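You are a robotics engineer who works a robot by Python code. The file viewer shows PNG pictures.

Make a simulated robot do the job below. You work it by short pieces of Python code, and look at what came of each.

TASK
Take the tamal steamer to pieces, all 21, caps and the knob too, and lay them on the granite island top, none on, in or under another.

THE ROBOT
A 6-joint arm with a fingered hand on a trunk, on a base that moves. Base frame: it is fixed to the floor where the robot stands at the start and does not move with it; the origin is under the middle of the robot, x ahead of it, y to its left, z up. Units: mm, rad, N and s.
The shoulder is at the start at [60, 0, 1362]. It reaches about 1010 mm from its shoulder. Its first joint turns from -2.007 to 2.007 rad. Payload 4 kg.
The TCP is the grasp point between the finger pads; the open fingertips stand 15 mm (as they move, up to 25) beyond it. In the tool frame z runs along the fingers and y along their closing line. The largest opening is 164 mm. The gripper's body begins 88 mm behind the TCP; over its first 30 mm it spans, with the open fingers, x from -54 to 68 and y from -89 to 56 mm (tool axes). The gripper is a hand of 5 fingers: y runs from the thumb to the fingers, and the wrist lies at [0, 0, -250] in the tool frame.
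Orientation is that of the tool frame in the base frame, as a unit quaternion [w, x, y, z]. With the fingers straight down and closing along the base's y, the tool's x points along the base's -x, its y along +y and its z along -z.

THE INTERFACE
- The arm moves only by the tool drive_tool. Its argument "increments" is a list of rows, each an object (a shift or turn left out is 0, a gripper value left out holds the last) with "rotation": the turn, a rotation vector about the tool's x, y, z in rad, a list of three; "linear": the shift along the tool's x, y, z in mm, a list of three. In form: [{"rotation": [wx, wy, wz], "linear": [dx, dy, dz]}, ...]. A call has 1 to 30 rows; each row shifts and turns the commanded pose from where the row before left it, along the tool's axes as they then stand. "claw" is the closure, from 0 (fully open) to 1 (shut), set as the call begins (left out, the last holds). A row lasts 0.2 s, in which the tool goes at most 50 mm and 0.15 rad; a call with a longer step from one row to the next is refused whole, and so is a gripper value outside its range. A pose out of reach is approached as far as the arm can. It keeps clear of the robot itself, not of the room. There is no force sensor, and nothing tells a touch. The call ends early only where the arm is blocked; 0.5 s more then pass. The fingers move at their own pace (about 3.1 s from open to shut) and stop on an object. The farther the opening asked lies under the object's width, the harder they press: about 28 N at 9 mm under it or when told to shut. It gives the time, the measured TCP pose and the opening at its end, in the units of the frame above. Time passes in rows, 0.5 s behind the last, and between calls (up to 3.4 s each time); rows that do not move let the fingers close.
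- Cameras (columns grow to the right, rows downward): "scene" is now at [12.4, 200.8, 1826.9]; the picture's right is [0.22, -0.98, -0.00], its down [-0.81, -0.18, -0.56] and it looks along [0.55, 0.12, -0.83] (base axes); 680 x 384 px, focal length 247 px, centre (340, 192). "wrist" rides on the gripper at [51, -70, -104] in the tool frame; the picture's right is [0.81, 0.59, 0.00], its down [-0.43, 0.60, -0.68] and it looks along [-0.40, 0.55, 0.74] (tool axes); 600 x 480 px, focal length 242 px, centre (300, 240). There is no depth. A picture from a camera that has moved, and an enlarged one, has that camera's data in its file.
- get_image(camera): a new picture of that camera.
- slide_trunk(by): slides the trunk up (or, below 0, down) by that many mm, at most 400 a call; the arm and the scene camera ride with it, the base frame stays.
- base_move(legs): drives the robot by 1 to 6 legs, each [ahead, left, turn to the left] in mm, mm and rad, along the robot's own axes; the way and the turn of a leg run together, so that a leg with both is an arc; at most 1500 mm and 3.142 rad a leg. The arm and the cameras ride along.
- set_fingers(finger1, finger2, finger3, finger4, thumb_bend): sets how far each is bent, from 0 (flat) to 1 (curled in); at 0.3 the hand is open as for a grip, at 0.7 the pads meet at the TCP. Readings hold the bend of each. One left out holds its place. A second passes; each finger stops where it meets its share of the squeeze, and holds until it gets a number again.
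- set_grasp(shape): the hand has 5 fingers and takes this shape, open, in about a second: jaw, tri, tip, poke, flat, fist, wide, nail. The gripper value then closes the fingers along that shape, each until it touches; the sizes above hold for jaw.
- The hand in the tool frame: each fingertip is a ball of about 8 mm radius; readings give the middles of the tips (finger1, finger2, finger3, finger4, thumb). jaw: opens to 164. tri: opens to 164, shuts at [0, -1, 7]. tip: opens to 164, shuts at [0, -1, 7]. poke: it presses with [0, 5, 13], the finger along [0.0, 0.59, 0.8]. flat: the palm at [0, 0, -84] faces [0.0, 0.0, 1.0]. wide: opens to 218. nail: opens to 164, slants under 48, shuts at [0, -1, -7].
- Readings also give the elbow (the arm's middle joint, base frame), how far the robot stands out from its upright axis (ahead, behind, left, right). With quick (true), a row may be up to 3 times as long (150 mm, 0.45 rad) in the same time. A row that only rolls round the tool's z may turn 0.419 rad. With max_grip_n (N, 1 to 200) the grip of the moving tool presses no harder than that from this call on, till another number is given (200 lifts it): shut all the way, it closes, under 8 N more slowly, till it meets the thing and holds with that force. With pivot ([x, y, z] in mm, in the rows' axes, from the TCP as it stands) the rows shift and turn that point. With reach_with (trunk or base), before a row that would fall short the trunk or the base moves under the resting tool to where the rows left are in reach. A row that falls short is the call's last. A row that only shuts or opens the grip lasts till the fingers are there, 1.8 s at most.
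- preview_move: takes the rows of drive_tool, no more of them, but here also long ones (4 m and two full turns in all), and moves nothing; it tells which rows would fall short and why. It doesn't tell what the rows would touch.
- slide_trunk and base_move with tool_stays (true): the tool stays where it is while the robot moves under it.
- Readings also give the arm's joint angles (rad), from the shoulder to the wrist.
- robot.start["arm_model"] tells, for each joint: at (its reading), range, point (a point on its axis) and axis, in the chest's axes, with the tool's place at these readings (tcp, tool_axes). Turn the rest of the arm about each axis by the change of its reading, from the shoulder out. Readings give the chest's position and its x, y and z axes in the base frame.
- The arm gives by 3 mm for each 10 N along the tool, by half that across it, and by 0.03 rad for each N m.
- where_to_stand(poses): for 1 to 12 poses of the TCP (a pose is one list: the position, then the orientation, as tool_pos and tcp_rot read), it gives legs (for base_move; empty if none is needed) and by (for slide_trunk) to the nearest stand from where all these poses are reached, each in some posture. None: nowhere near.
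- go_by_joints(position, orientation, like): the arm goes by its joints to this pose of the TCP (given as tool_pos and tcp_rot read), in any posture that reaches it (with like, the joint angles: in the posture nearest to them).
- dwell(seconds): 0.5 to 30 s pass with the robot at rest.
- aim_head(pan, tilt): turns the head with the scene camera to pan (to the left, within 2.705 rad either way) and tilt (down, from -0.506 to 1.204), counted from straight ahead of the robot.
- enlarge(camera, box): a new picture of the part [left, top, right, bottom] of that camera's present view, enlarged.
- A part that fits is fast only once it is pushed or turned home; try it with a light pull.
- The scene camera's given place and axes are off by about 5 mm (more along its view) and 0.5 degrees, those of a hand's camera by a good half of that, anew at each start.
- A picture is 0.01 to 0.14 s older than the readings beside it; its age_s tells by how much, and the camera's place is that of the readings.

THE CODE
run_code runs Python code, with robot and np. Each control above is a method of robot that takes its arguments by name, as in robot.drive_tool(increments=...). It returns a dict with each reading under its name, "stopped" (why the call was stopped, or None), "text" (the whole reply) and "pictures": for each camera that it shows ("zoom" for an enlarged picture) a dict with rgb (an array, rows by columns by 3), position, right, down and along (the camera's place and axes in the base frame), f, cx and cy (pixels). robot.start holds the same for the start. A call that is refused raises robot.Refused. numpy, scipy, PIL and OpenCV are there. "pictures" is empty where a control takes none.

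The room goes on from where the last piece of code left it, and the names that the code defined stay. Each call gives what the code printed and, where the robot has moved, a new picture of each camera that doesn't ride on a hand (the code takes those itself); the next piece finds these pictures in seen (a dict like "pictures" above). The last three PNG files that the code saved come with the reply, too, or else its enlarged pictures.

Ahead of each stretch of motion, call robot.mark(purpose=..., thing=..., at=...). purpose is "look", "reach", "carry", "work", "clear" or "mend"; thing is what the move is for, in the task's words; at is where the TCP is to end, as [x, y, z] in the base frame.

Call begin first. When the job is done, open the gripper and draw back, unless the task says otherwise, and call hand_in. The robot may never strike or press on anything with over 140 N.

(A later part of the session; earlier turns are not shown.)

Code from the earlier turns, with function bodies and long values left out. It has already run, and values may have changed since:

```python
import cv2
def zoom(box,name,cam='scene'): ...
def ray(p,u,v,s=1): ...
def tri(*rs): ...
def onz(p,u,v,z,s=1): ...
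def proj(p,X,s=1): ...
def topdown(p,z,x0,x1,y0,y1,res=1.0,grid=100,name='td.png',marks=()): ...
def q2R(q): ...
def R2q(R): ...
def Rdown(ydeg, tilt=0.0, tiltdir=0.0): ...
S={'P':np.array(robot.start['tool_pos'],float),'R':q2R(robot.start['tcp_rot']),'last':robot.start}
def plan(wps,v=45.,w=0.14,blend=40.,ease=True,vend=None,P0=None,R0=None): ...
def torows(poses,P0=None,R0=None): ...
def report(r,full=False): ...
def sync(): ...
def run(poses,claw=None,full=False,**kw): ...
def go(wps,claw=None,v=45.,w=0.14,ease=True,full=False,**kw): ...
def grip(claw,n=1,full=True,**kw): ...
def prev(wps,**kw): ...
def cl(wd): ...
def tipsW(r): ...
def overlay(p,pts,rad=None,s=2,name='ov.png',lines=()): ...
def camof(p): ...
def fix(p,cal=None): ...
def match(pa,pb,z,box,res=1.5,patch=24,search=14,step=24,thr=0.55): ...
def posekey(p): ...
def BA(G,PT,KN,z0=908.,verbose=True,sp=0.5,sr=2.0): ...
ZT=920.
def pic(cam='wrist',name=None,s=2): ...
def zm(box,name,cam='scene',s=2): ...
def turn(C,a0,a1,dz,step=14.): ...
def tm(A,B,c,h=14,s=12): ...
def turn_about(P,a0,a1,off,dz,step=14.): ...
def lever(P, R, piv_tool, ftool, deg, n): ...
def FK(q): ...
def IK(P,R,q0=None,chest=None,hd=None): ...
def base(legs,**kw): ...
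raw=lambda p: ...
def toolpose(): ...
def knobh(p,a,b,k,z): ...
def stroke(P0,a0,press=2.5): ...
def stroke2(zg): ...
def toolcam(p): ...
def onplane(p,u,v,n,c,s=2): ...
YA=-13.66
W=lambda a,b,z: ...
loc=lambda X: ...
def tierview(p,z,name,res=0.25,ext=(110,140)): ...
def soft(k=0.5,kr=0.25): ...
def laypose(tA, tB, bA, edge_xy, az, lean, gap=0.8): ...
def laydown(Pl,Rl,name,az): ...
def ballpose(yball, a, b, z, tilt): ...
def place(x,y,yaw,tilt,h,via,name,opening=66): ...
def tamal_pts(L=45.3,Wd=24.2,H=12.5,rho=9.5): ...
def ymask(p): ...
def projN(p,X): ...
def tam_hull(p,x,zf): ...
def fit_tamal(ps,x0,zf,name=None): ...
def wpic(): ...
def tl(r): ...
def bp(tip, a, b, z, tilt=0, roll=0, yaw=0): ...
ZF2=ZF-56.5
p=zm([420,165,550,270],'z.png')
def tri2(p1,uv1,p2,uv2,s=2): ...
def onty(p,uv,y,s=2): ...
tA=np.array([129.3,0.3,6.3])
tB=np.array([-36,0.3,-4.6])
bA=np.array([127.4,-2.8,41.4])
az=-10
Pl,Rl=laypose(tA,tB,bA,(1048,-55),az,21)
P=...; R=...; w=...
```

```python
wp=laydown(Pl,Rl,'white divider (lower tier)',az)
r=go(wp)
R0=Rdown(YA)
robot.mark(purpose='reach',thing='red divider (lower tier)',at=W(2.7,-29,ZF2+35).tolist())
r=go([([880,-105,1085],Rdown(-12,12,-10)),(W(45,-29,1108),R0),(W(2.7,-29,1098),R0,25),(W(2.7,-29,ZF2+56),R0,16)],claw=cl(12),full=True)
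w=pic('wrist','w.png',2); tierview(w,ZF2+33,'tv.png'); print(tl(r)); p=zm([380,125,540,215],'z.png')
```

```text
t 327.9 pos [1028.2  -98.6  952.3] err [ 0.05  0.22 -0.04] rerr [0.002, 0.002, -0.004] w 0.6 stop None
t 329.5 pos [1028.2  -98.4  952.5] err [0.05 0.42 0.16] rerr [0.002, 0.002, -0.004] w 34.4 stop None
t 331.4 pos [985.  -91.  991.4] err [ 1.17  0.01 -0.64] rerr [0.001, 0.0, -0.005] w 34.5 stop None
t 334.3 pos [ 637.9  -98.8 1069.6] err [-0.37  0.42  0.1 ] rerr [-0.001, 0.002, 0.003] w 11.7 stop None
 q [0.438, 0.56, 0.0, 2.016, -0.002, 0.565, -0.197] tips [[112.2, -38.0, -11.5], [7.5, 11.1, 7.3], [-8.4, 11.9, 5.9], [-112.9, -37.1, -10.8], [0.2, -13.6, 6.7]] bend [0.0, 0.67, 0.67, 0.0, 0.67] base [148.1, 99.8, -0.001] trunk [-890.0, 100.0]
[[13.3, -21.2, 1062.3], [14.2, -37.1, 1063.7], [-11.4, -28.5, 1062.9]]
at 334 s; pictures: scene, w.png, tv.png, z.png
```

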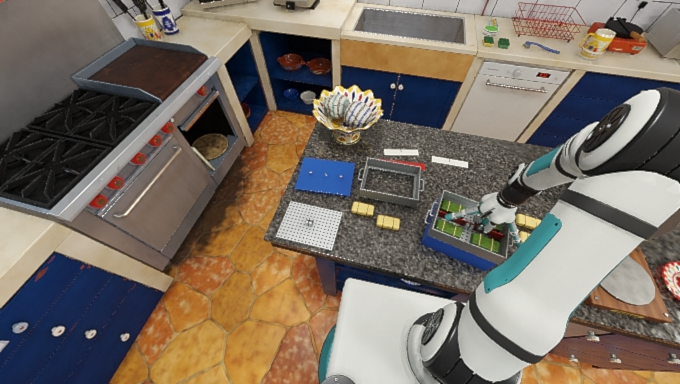

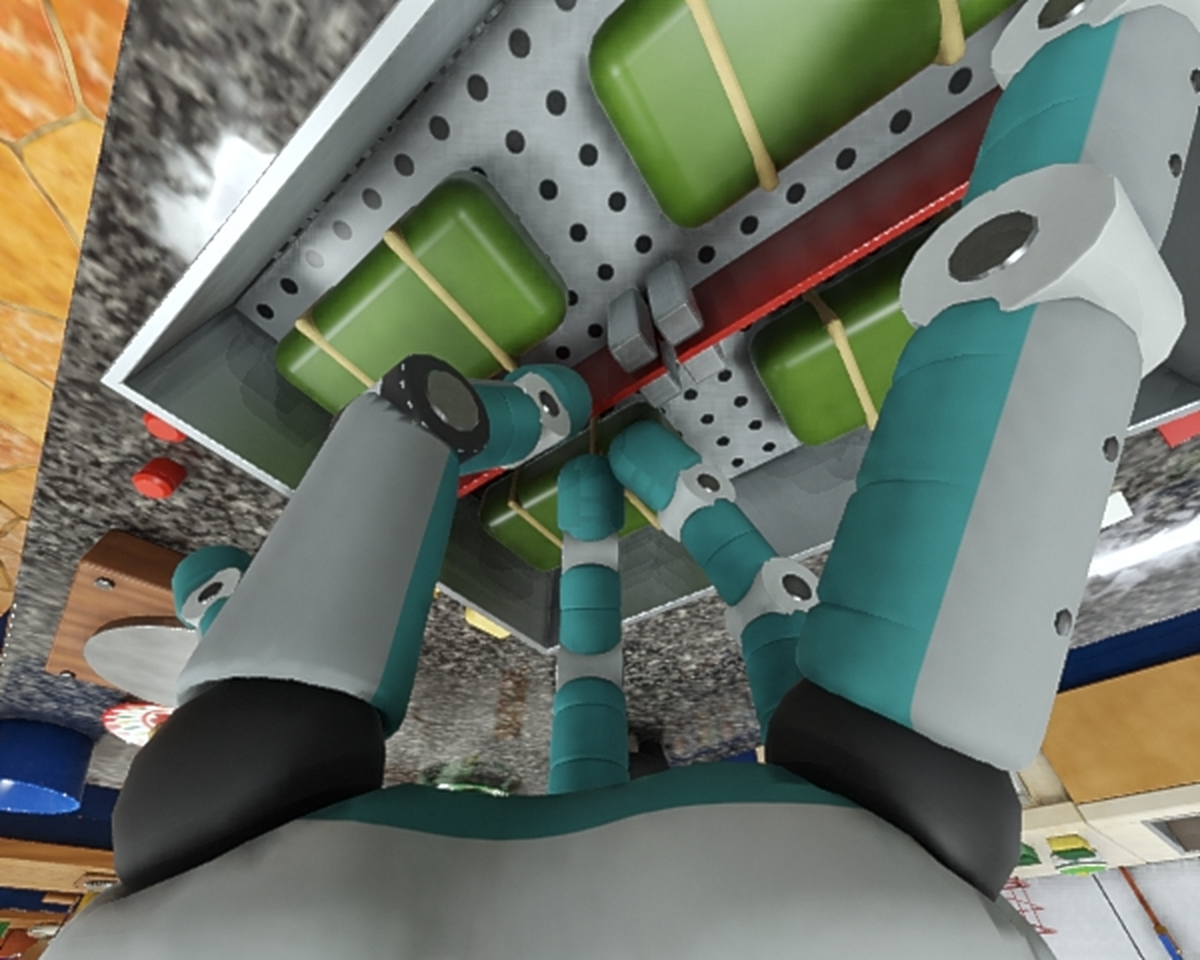

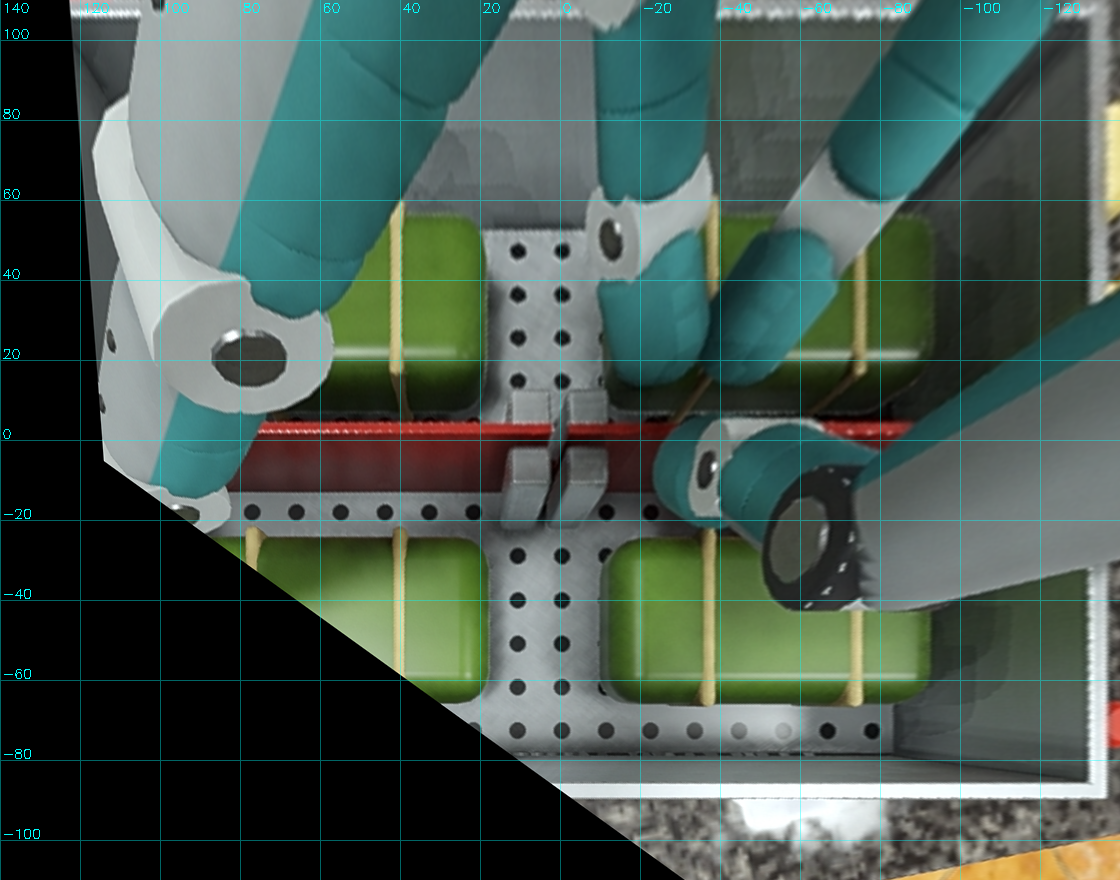

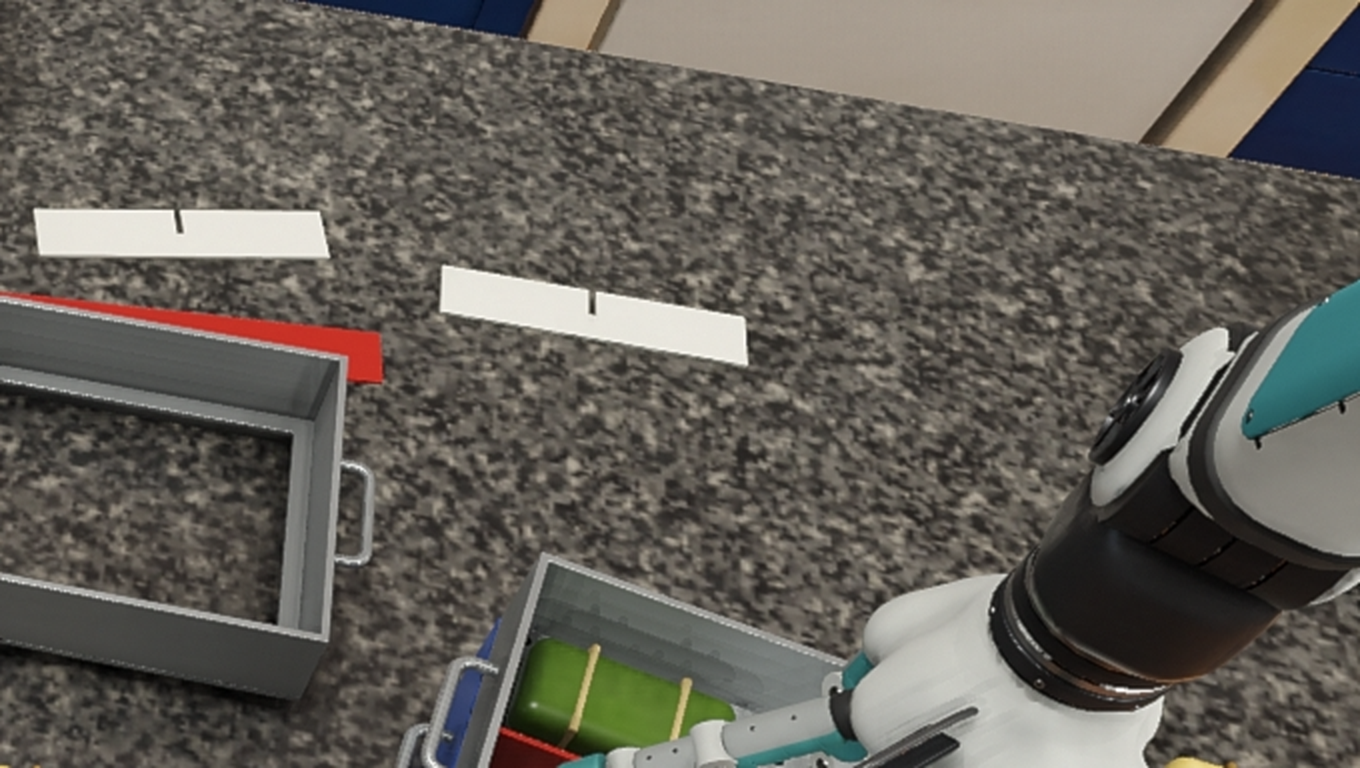

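```python
soft(0.7,0.3)
r=go([(W(3.6,-29,ZF2+42),R0,9),(W(3.6,-29,ZF2+34.5),R0,6)]); print(tl(r))
r=grip(1.0,max_grip_n=15); print(tl(r))
robot.mark(purpose='carry',thing='red divider (lower tier)',at=[975,-105,ZT+30])
r=go([(S['P']+[0,0,20],None,8),(S['P']+[0,0,42],None,12),(S['P']+[0,0,68],None,22)],full=True)
w=pic('wrist','w.png',2); p=zm([420,165,550,270],'z.png')
```

```text
t 336.4 pos [ 639.   -99.  1046.2] err [-0.15  0.43 -1.8 ] rerr [-0.003, 0.0, 0.0] w 11.9 stop None
[[14.5, -21.1, 1038.9], [15.3, -37.0, 1040.3], [-10.2, -28.4, 1039.5]]
t 337.5 pos [ 638.3  -98.3 1045.4] err [-0.85  1.13 -2.6 ] rerr [-0.001, 0.002, 0.0] w 0.7 stop None
 q [0.438, 0.614, 0.0, 2.005, -0.002, 0.522, -0.197] tips [[108.6, -35.3, -7.9], [3.5, 6.9, 6.8], [-7.6, 7.1, 6.9], [-109.0, -35.6, -7.1], [-0.5, -7.1, 4.6]] bend [0.08, 0.69, 0.69, 0.09, 0.7] base [148.1, 99.8, -0.001] trunk [-890.0, 100.0]
[[9.4, -24.6, 1038.6], [9.6, -35.7, 1038.5], [-4.6, -28.6, 1040.8]]
t 340.2 pos [ 637.9 -100.3 1114.5] err [-1.25 -0.87 -1.5 ] rerr [-0.002, 0.003, 0.003] w 0.2 stop None
 q [0.44, 0.461, 0.0, 2.019, -0.002, 0.661, -0.201] tips [[96.9, -31.9, 2.2], [5.7, 8.0, 7.1], [-6.6, 7.0, 8.2], [-99.8, -31.6, -0.4], [0.5, -6.7, 6.7]] bend [0.2, 0.69, 0.69, 0.17, 0.71] base [148.1, 99.8, -0.001] trunk [-890.0, 100.0]
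at 340 s; pictures: scene, w.png, z.png
```

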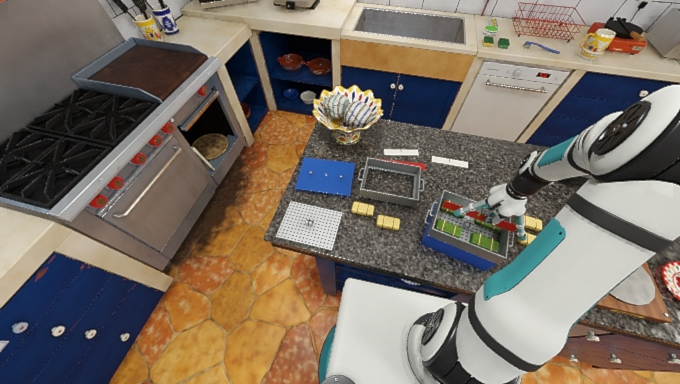

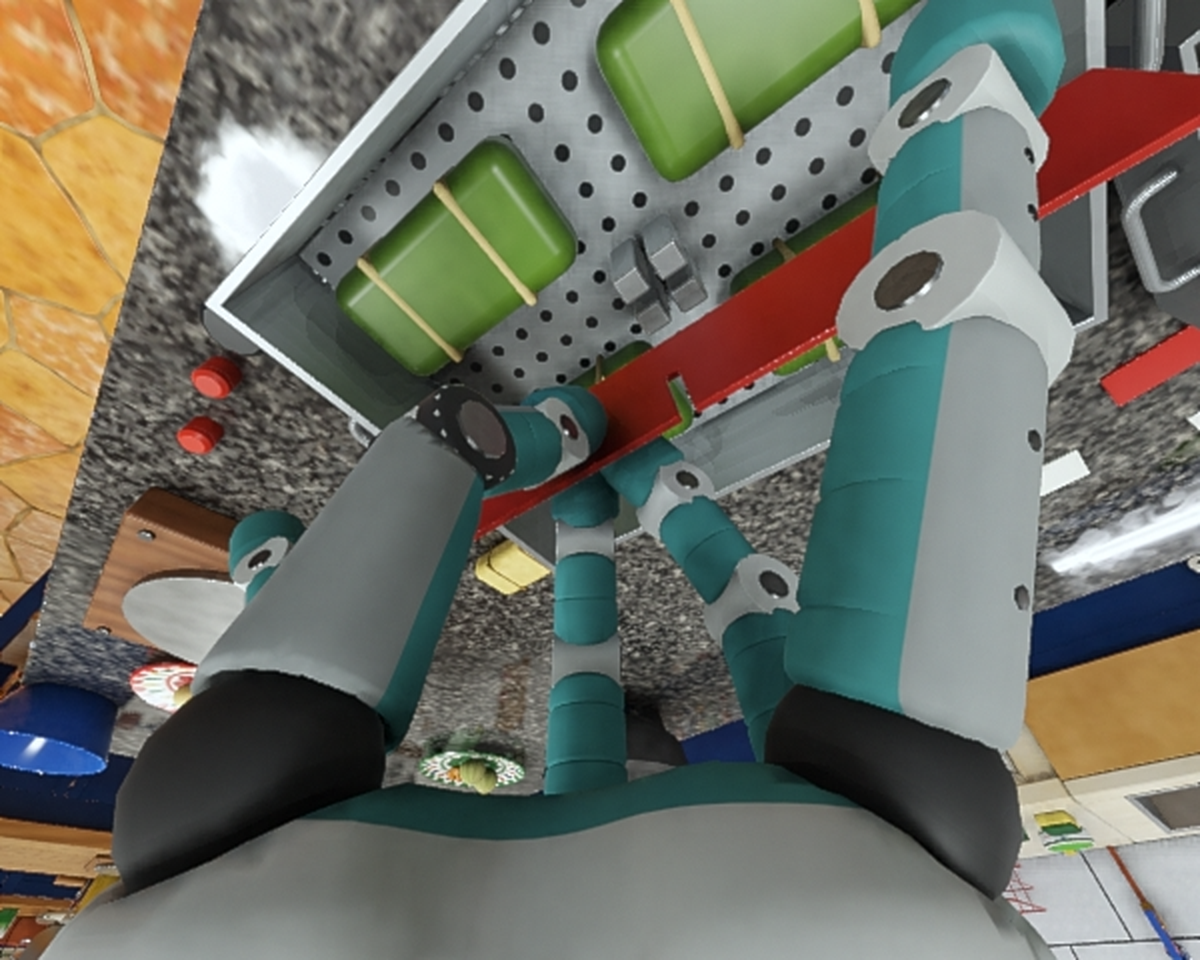

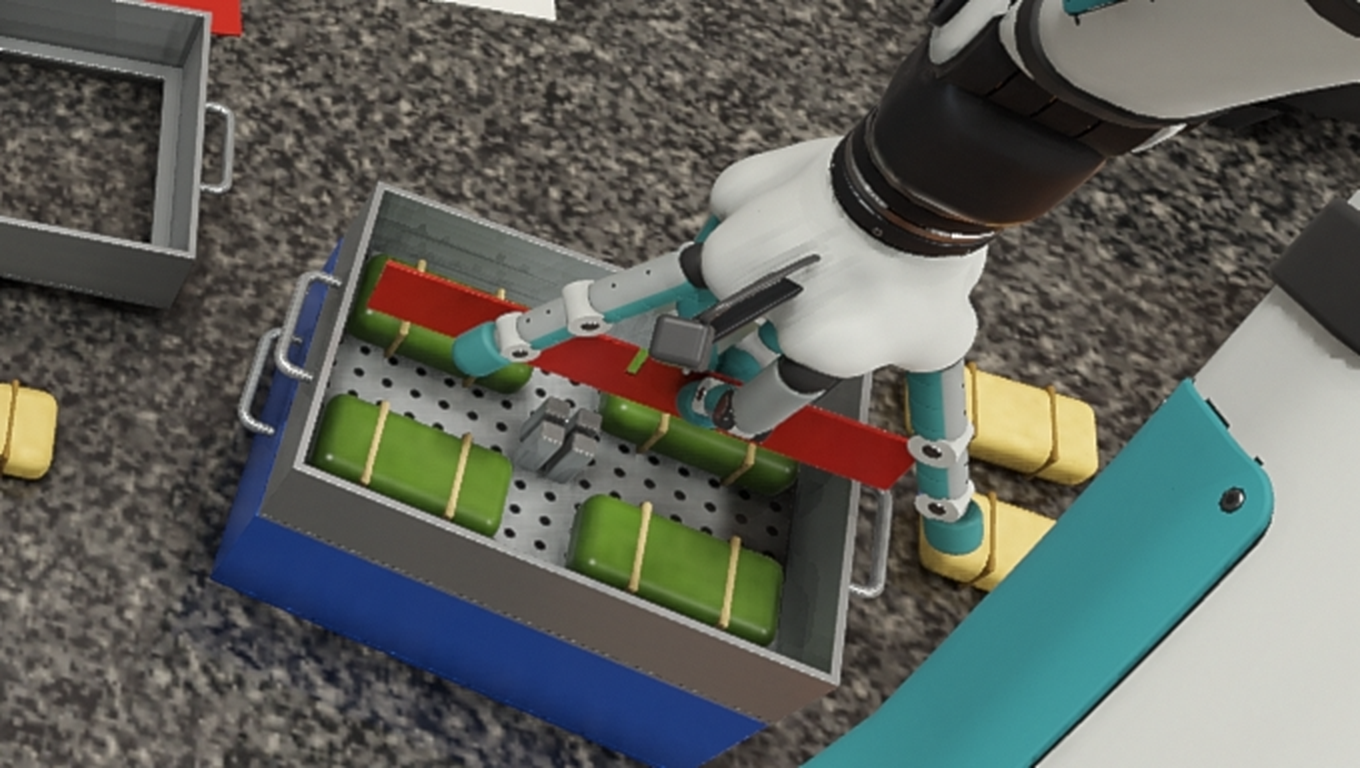

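```python
P,R=np.array(S['last']['tool_pos']),q2R(S['last']['tcp_rot'])
X,e=tri2(w,(1093,68),p,(366,306)); print((R.T@(X-P)).round(1),e)
for y in (-2,0,2):
    print(y,'scene',[onty(p,uv,y).round(1).tolist() for uv in [(388,261),(366,306),(889,490)]],'wrist',[onty(w,uv,y).round(1).tolist() for uv in [(1093,68),(1199,125),(830,338),(480,535),(600,386)]])
ww=w
```

```text
[140.    4.1  42.8] 0.6591168815751274
-2 scene [[144.2, -2.0, -2.9], [141.2, -2.0, 35.7], [-89.0, -2.0, 28.9]] wrist [[132.5, -2.0, 30.5], [123.1, -2.0, -6.6], [63.6, -2.0, -8.6], [-36.4, -2.0, -9.8], [5.9, -2.0, 28.5]]
0 scene [[143.8, 0.0, -0.4], [140.7, 0.0, 38.4], [-90.4, 0.0, 31.6]] wrist [[134.9, 0.0, 34.6], [125.3, 0.0, -3.7], [63.9, 0.0, -5.8], [-39.2, 0.0, -7.0], [4.5, 0.0, 32.5]]
2 scene [[143.3, 2.0, 2.2], [140.2, 2.0, 41.1], [-91.7, 2.0, 34.3]] wrist [[137.4, 2.0, 38.6], [127.5, 2.0, -0.8], [64.3, 2.0, -2.9], [-41.9, 2.0, -4.2], [3.1, 2.0, 36.5]]
at 340 s; pictures: none, as the robot has not moved
```

```python
tA=np.array([142.4,4.8,6.8]);tB=np.array([-84.6,-2.0,-8.7]);bA=np.array([140,4,42.8]); az=-10
Pl,Rl=laypose(tA,tB,bA,(994,-85),az,22); print(Pl,IK(Pl,Rl),[(Pl+Rl@np.array(t)).round().tolist() for t in S['last']['fingertips']],[(Pl+Rl@t).round().tolist() for t in (tA,tB,bA)])
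for uv in [(441,312),(748,365)]: pass
assert IK(Pl,Rl)[1]<0.5
robot.mark(purpose='carry',thing='red divider (lower tier)',at=Pl.tolist())
soft()
r=go([([760,-108,1122],Rdown(-13,3,-10),35),([890,-112,1085],Rdown(-11,13,-10),35),(Pl+[-8,0,55],Rl,30),(Pl+[0,0,20],Rl,18)],full=True)
w=pic('wrist','w.png',2)
```

```text
[ 976.33 -111.13  951.82] (array([ 0.31,  1.36,  0.  ,  0.86,  0.24,  0.54, -0.36]), 0.0) [[960.0, -11.0, 942.0], [987.0, -107.0, 949.0], [985.0, -119.0, 947.0], [935.0, -206.0, 935.0], [973.0, -110.0, 943.0]] [[1000.0, 29.0, 955.0], [961.0, -195.0, 955.0], [1014.0, 27.0, 921.0]]
t 343.6 pos [ 977.1 -112.9  972.5] err [ 0.77 -1.77  0.68] rerr [0.002, -0.001, -0.009] w 0.3 stop None
 q [0.311, 1.306, 0.0, 0.916, 0.239, 0.534, -0.354] tips [[96.9, -31.9, 2.2], [4.5, 7.3, 6.6], [-6.8, 6.8, 7.1], [-99.8, -31.6, -0.4], [0.5, -6.7, 6.7]] bend [0.2, 0.69, 0.69, 0.17, 0.71] base [148.1, 99.8, -0.001] trunk [-890.0, 100.0]
at 344 s; pictures: scene, w.png
```

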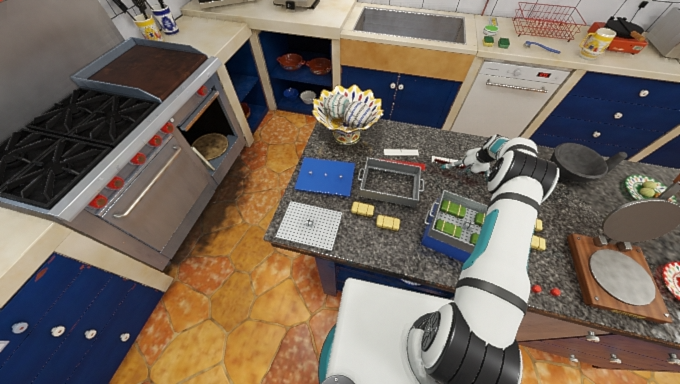

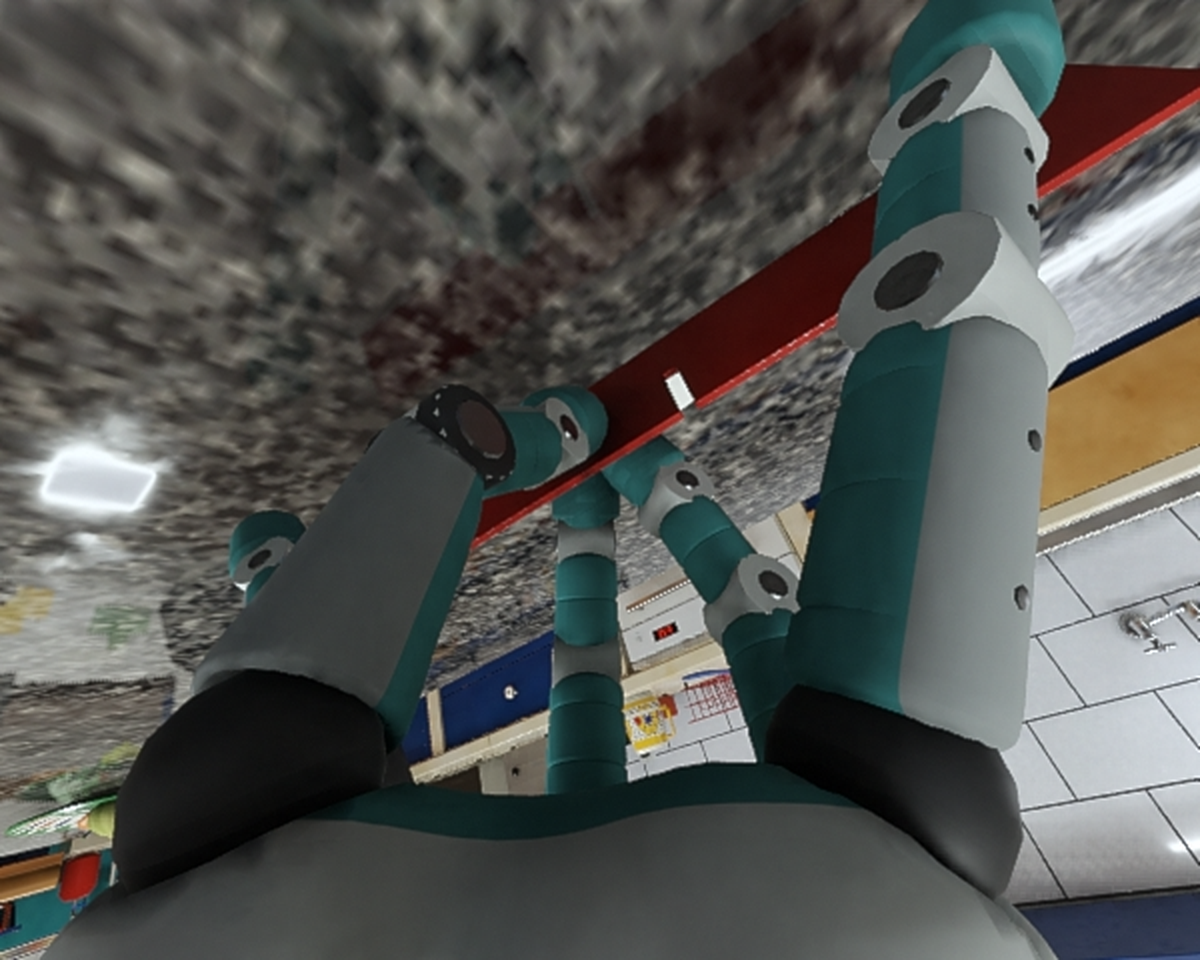

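```python
wp=laydown(Pl,Rl,'red divider (lower tier)',az)
r=go(wp)
b=-61
Ph,Rh=ballpose(30,74,b,ZF2+42,17)
robot.mark(purpose='reach',thing='tamal (lower tier, far right)',at=ballpose(30,75,b,ZF2+29,17)[0].tolist())
r=go([([850,-125,1095],Rdown(-12,17,-12)),(Ph+[40,-5,62],Rh),(Ph+[0,0,48],Rh,28),(Ph,Rh,16)],claw=cl(58),full=True)
w=pic('wrist','w.png',2); tierview(w,ZF2+22,'tv.png'); print(tl(r)); p=zm([380,125,540,215],'z.png')
```

```text
t 345.0 pos [ 977.1 -109.2  952. ] err [ 0.77  1.93 -0.12] rerr [0.002, -0.001, -0.009] w 1.3 stop None
t 346.7 pos [ 977.3 -109.5  951.6] err [ 0.97  1.63 -0.52] rerr [0.002, -0.001, -0.009] w 33.7 stop None
t 348.5 pos [ 931.9 -101.9  991.8] err [-0.12  1.41 -0.02] rerr [0.002, -0.001, -0.009] w 34.0 stop None
t 351.5 pos [ 669.9 -138.7 1050.9] err [-0.43  1.24 -1.85] rerr [-0.003, 0.001, 0.001] w 58.1 stop None
 q [0.518, 0.585, 0.0, 2.084, 0.403, 0.201, -0.665] tips [[112.7, -36.1, -10.6], [21.3, 30.3, 6.3], [-21.9, 30.2, 7.4], [-110.9, -35.7, -8.2], [0.2, -37.5, 7.1]] bend [0.0, 0.56, 0.56, 0.0, 0.56] base [148.1, 99.8, -0.001] trunk [-890.0, 100.0]
[[73.5, -38.5, 1053.6], [73.8, -81.7, 1052.7], [9.0, -59.8, 1033.2]]
at 351 s; pictures: scene, w.png, tv.png, z.png
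```

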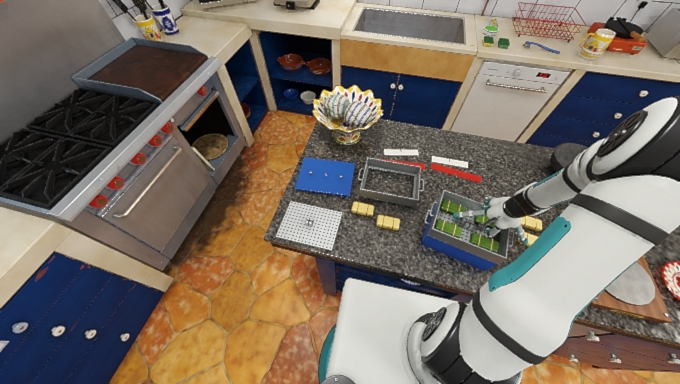

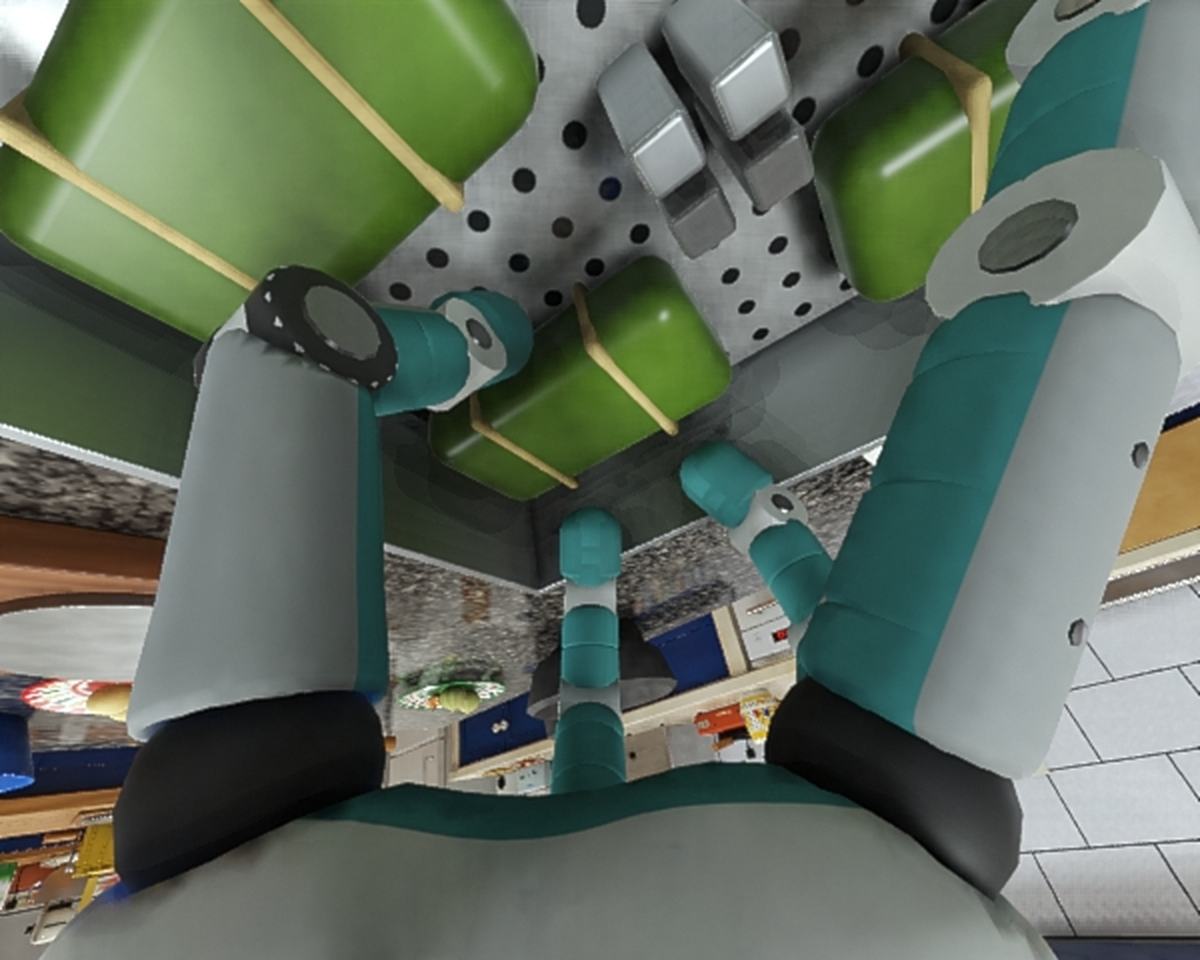

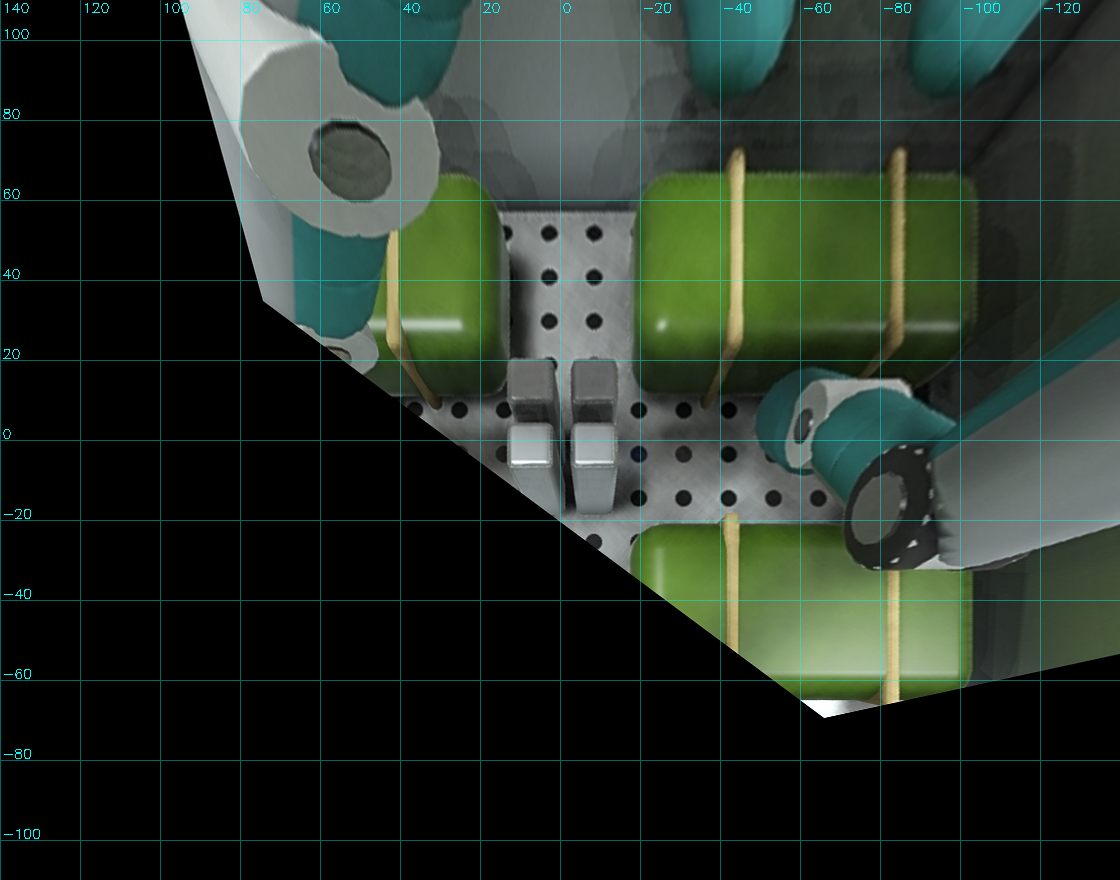

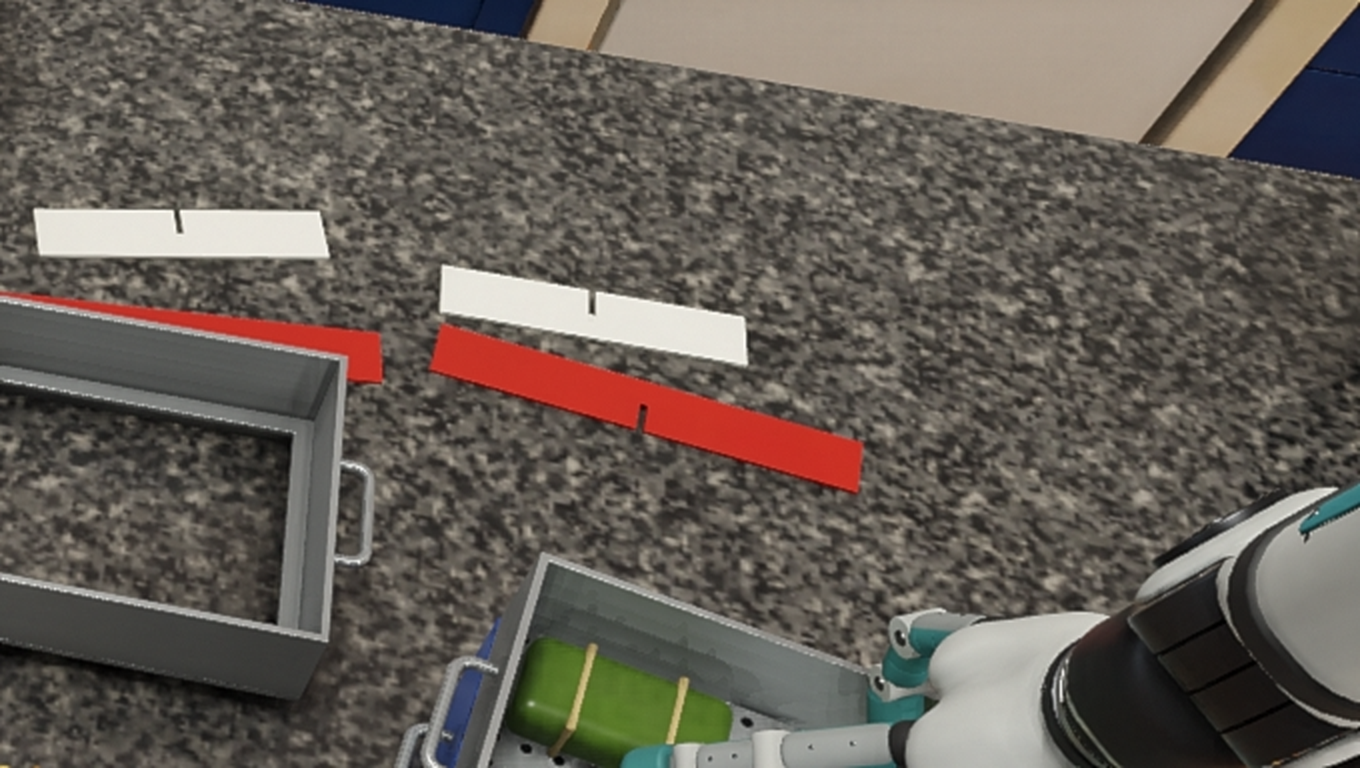

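```python
def gmask(p):
    h=cv2.cvtColor(cv2.GaussianBlur(p['rgb'],(0,0),.7),cv2.COLOR_RGB2HSV)
    m=((h[...,0]>=33)&(h[...,0]<=62)&(h[...,1]>=80)&(h[...,2]>=28)).astype('u1')
    m=cv2.morphologyEx(m,cv2.MORPH_CLOSE,np.ones((9,9),'u1'))
    return cv2.morphologyEx(m,cv2.MORPH_OPEN,np.ones((5,5),'u1'))
ymask=gmask
print(fit_tamal([w],[45,-61,0],ZF2))
def far_draw(b,name):
    robot.mark(purpose='work',thing=name,at=ballpose(32,65,b,ZF2+18.5,2)[0].tolist())
    r=run([ballpose(30,a,b,ZF2+z,17) for a,z in [(74.5,35),(75,30.5),(75,29)]]); print(tl(r))
    r=run([ballpose(30,a,b,ZF2+29.3,t) for a,t in [(71,17),(67,15),(63,11),(60,7),(57,3)]]); print(tl(r))
    return r
soft(0.6,0.3)
r=far_draw(-61,'tamal (lower tier, far right)')
w=pic('wrist','w.png',2); tierview(w,ZF2+22,'tv.png'); print(fit_tamal([w],[29,-61,0],ZF2))
```

```text
(array([ 47.89, -64.91,   2.62]), 95)
t 352.5 pos [ 670.6 -138.3 1042.3] err [-0.71  1.88  2.55] rerr [0.0, -0.009, 0.001] w 57.7 stop None
[[72.3, -37.0, 1045.9], [72.0, -81.5, 1045.1], [9.7, -59.1, 1024.2]]
t 354.0 pos [ 654.4 -135.9 1047.8] err [0.35 0.08 0.28] rerr [0.004, -0.004, -0.001] w 58.3 stop None
[[57.0, -38.5, 1044.2], [56.1, -83.1, 1042.8], [-10.0, -60.5, 1038.7]]
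(array([ 33.85, -63.55,  -3.43]), 83)
at 354 s; pictures: scene, w.png, tv.png
```

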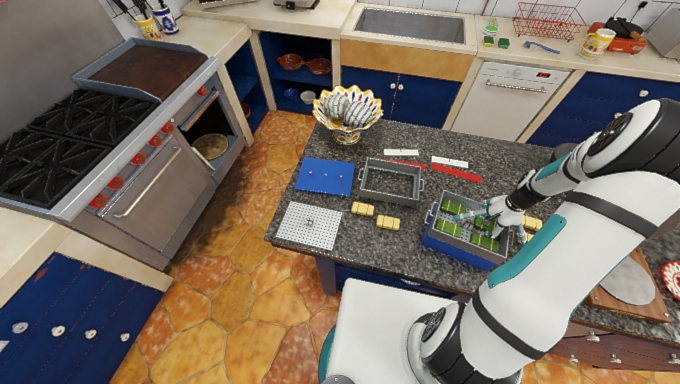

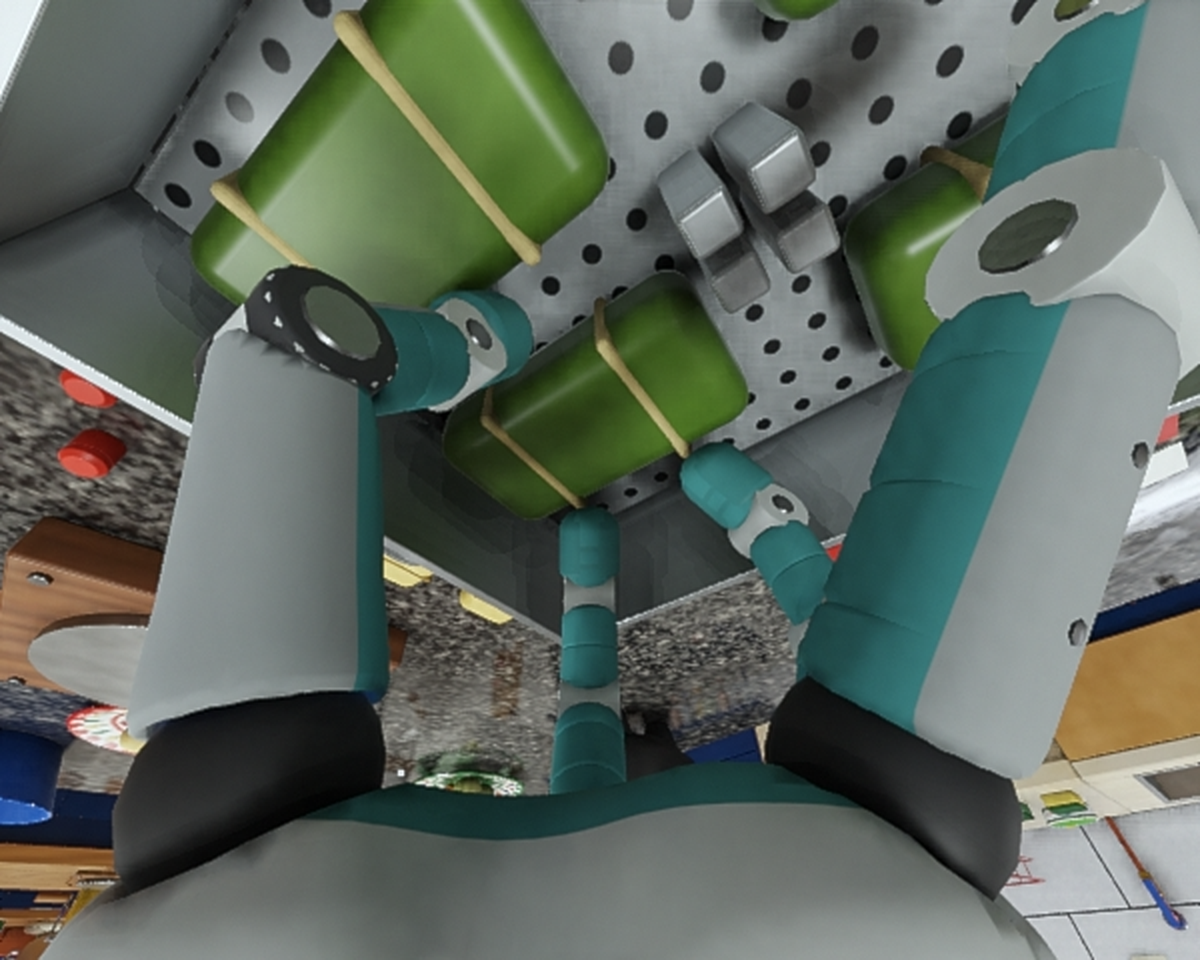

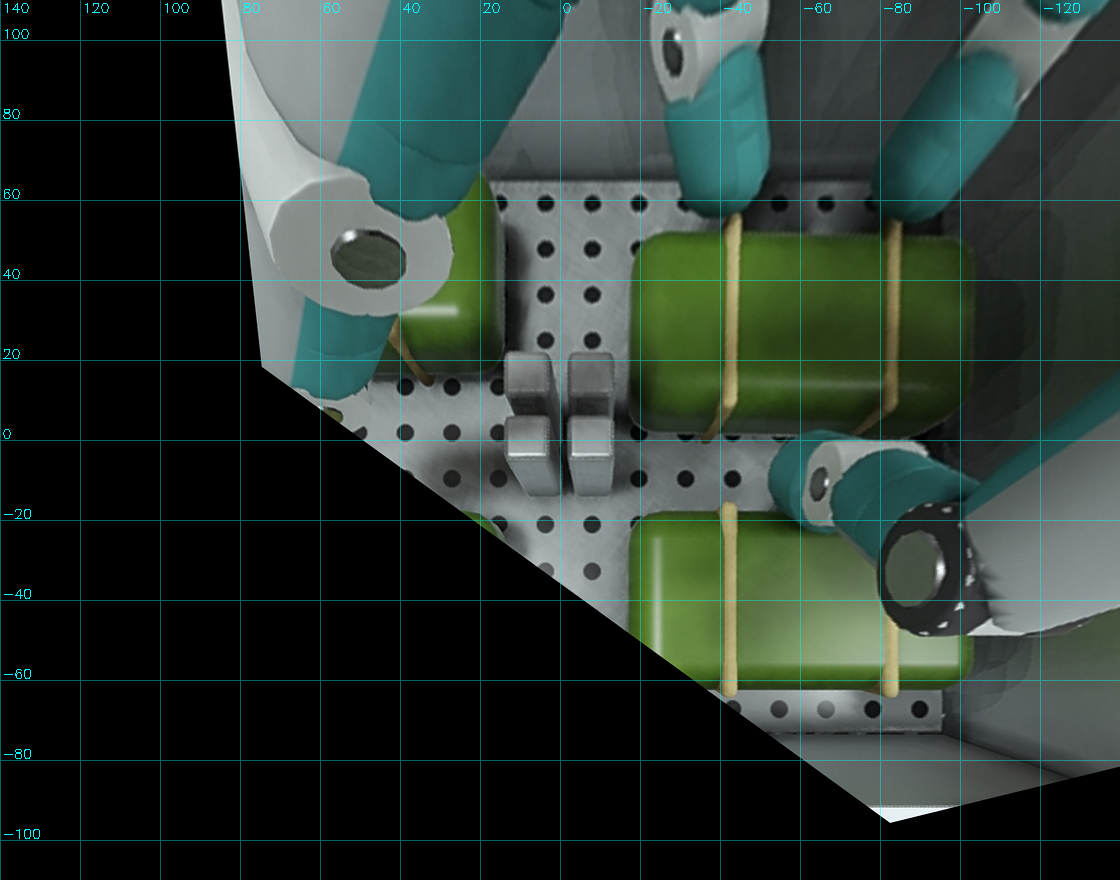

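```python
def far_grip(b,name,to,da=0):
    r=run([ballpose(32,a+da,b,ZF2+z,t) for a,z,t in [(62,32,3),(65.5,30,3),(65.5,24,2.5),(65,18.5,2)]],claw=cl(63)); t=tl(r); print(t)
    if max(x[2] for x in t)>ZF2+22.5: print('tips too high'); return None
    r=grip(1.0,max_grip_n=10); print(tl(r)); hg=r['tool_pos'][2]-ZF2; print('h',hg)
    robot.mark(purpose='carry',thing=name,at=[to[0],to[1],ZT+hg])
    r=go([(S['P']+[0,0,18],None,12),(S['P']+[0,0,62],None,25)],full=True)
    return hg
hg=far_grip(-62,'tamal (lower tier, far right)',(612,-338))
w=pic('wrist','w.png',2); p=zm([420,165,580,300],'z.png')
```

```text
t 355.3 pos [ 660.  -136.9 1038.9] err [0.27 1.49 1.72] rerr [-0.001, 0.001, 0.0] w 62.2 stop None
[[64.5, -35.7, 1034.6], [64.7, -85.1, 1033.2], [-5.3, -60.5, 1031.0]]
t 356.4 pos [ 659.9 -137.1 1038.4] err [0.17 1.29 1.22] rerr [-0.001, 0.001, 0.0] w 49.0 stop None
 q [0.492, 0.681, 0.0, 1.906, 0.014, 0.518, -0.264] tips [[110.1, -36.5, -7.6], [19.0, 26.7, 5.8], [-18.9, 26.0, 6.9], [-109.7, -35.0, -7.8], [0.0, -31.9, 6.5]] bend [0.09, 0.58, 0.58, 0.06, 0.58] base [148.1, 99.8, -0.001] trunk [-890.0, 100.0]
[[59.5, -41.7, 1033.5], [58.9, -79.6, 1032.4], [1.0, -60.7, 1030.8]]
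h 24.90000000000009
t 357.9 pos [ 660.5 -137.1 1098.8] err [ 0.77  1.29 -0.38] rerr [-0.003, -0.0, 0.0] w 48.3 stop None
 q [0.494, 0.548, 0.0, 1.925, 0.012, 0.634, -0.262] tips [[89.3, -29.0, 5.2], [17.3, 26.3, 5.5], [-18.3, 25.8, 5.1], [-95.3, -31.3, 2.6], [0.5, -31.4, 5.4]] bend [0.27, 0.59, 0.59, 0.22, 0.58] base [148.1, 99.8, -0.001] trunk [-890.0, 100.0]
at 358 s; pictures: scene, w.png, z.png
```

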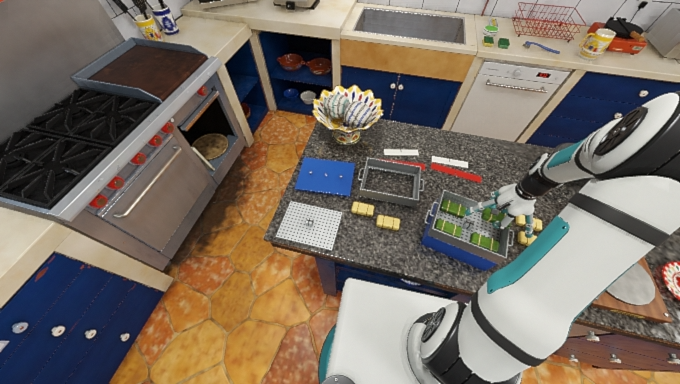

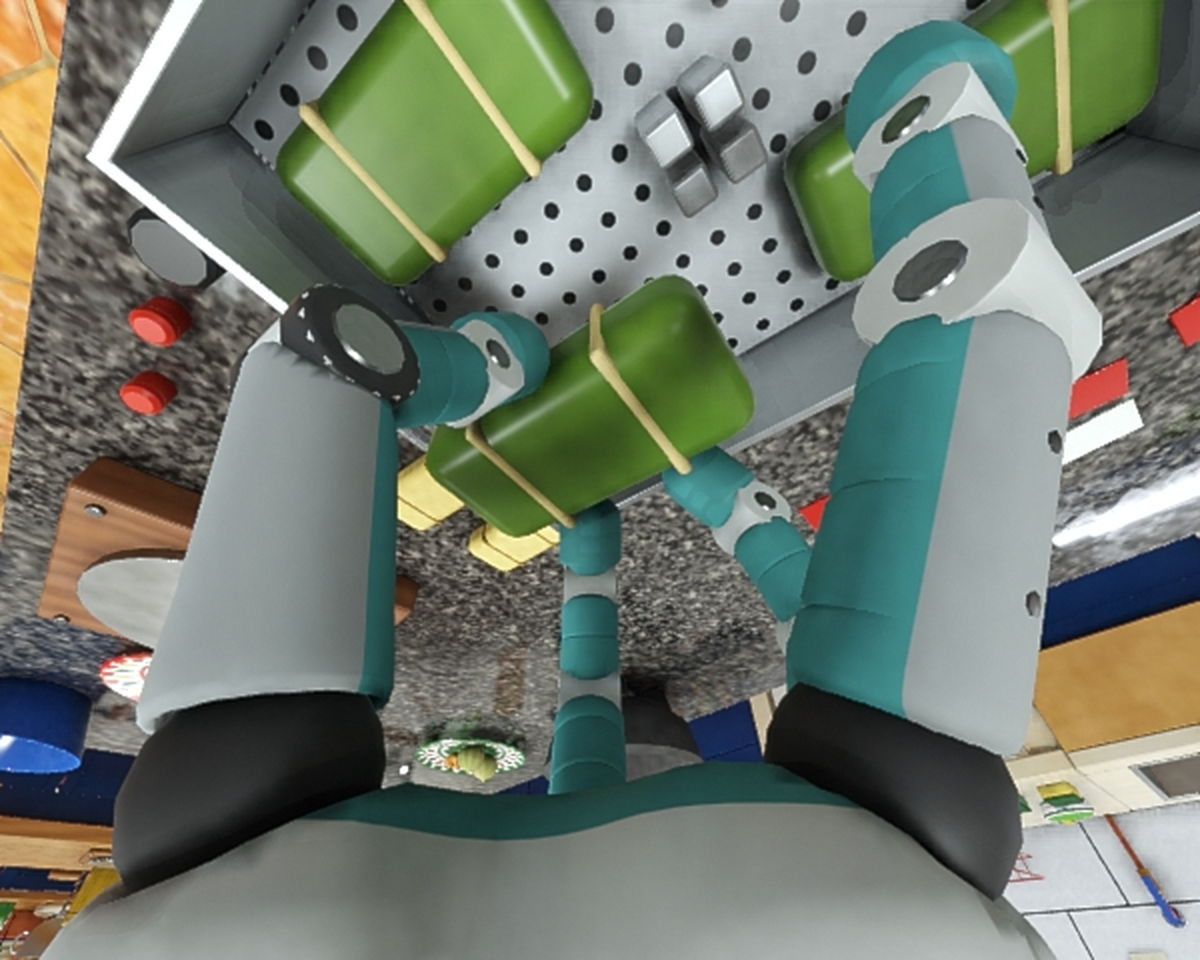

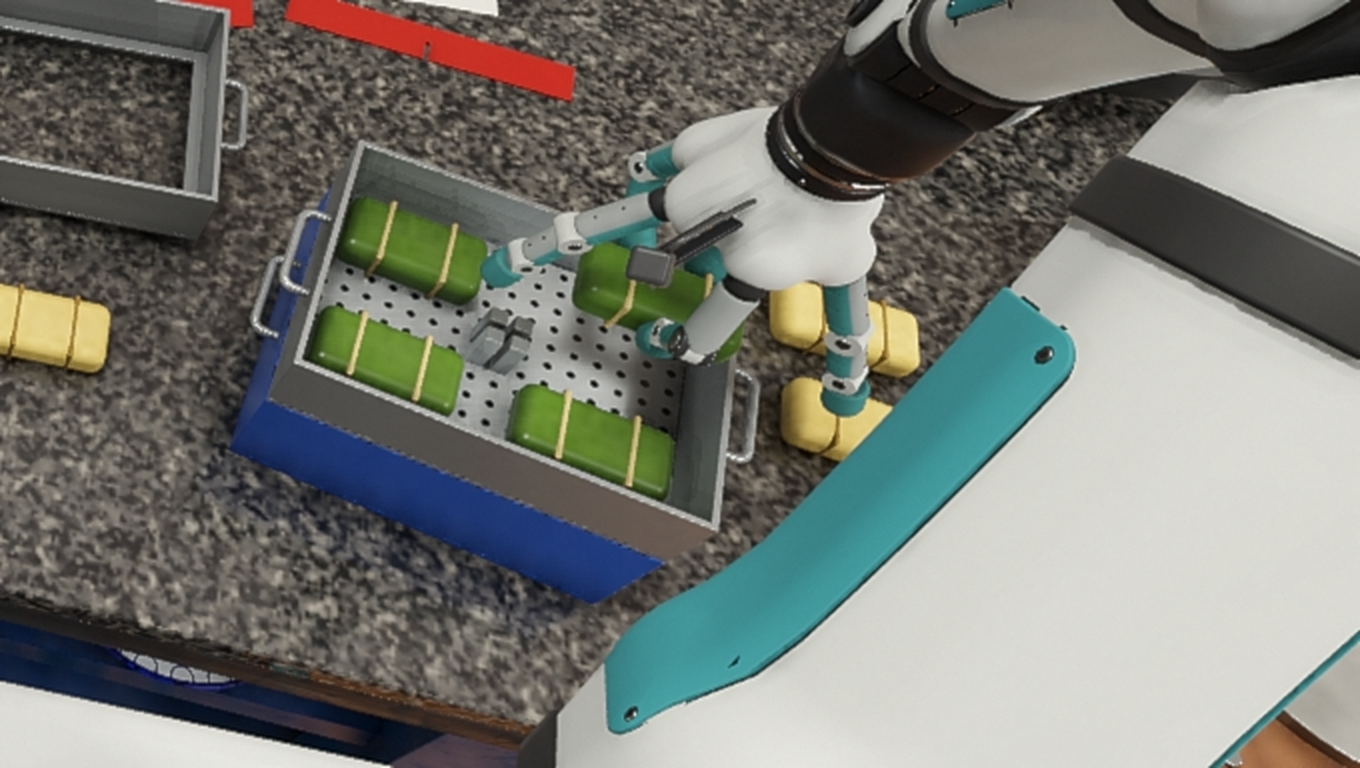

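```python
R=place(612,-345,-10,2,24.2,[([640,-240,1106],Rdown(-12,2,-12),40),([612,-347,1098],Rdown(-10,2,-10)),([612,-346,1030],None)],'tamal (lower tier, far right)')
w1=pic('wrist','w1.png',2)
run(plan([([612,-346,990],R,22)],ease=False))
b=62
Ph,Rh=ballpose(30,75,b,ZF2+42,17)
robot.mark(purpose='reach',thing='tamal (lower tier, far left)',at=ballpose(30,76,b,ZF2+29,17)[0].tolist())
soft()
r=go([([614,-345,1095],Rdown(-11,6,-11)),([650,-200,1118],Rdown(YA,14,YA)),(Ph+[-3,-20,62],Rh),(Ph+[0,0,48],Rh,28),(Ph,Rh,16)],claw=cl(58),full=True)
w=pic('wrist','w.png',2); tierview(w,ZF2+22,'tv.png'); print(tl(r))
```

```text
t 361.0 pos [ 612.  -345.   956.2] err [ 0.  0. -0.] rerr [0.004, -0.004, -0.007] w 48.3 stop None
t 362.1 pos [ 610.3 -344.8  946.1] err [-1.7  0.2  1.9] rerr [0.004, -0.004, -0.007] w 48.3 stop None
t 363.6 pos [ 610.3 -344.7  946.3] err [-1.7  0.3  2.1] rerr [0.004, -0.004, -0.007] w 65.4 stop None
t 364.7 pos [ 610.8 -345.   989.9] err [-1.2  1.  -0.1] rerr [0.004, -0.004, -0.007] w 65.4 stop None
t 368.6 pos [ 699.9  -20.2 1052.6] err [-0.45  0.46 -0.15] rerr [0.001, 0.002, 0.005] w 58.8 stop None
 q [0.246, 0.559, 0.0, 2.138, 0.037, 0.15, -0.047] tips [[113.5, -37.2, -11.1], [21.0, 29.9, 7.1], [-22.3, 30.8, 6.9], [-113.0, -37.6, -11.2], [0.6, -37.4, 7.3]] bend [0.0, 0.56, 0.55, 0.0, 0.55] base [148.1, 99.8, -0.001] trunk [-890.0, 100.0]
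[[74.5, 83.5, 1054.5], [75.5, 40.2, 1054.9], [10.2, 62.8, 1034.8]]
at 369 s; pictures: scene, w1.png, w.png, tv.png
```

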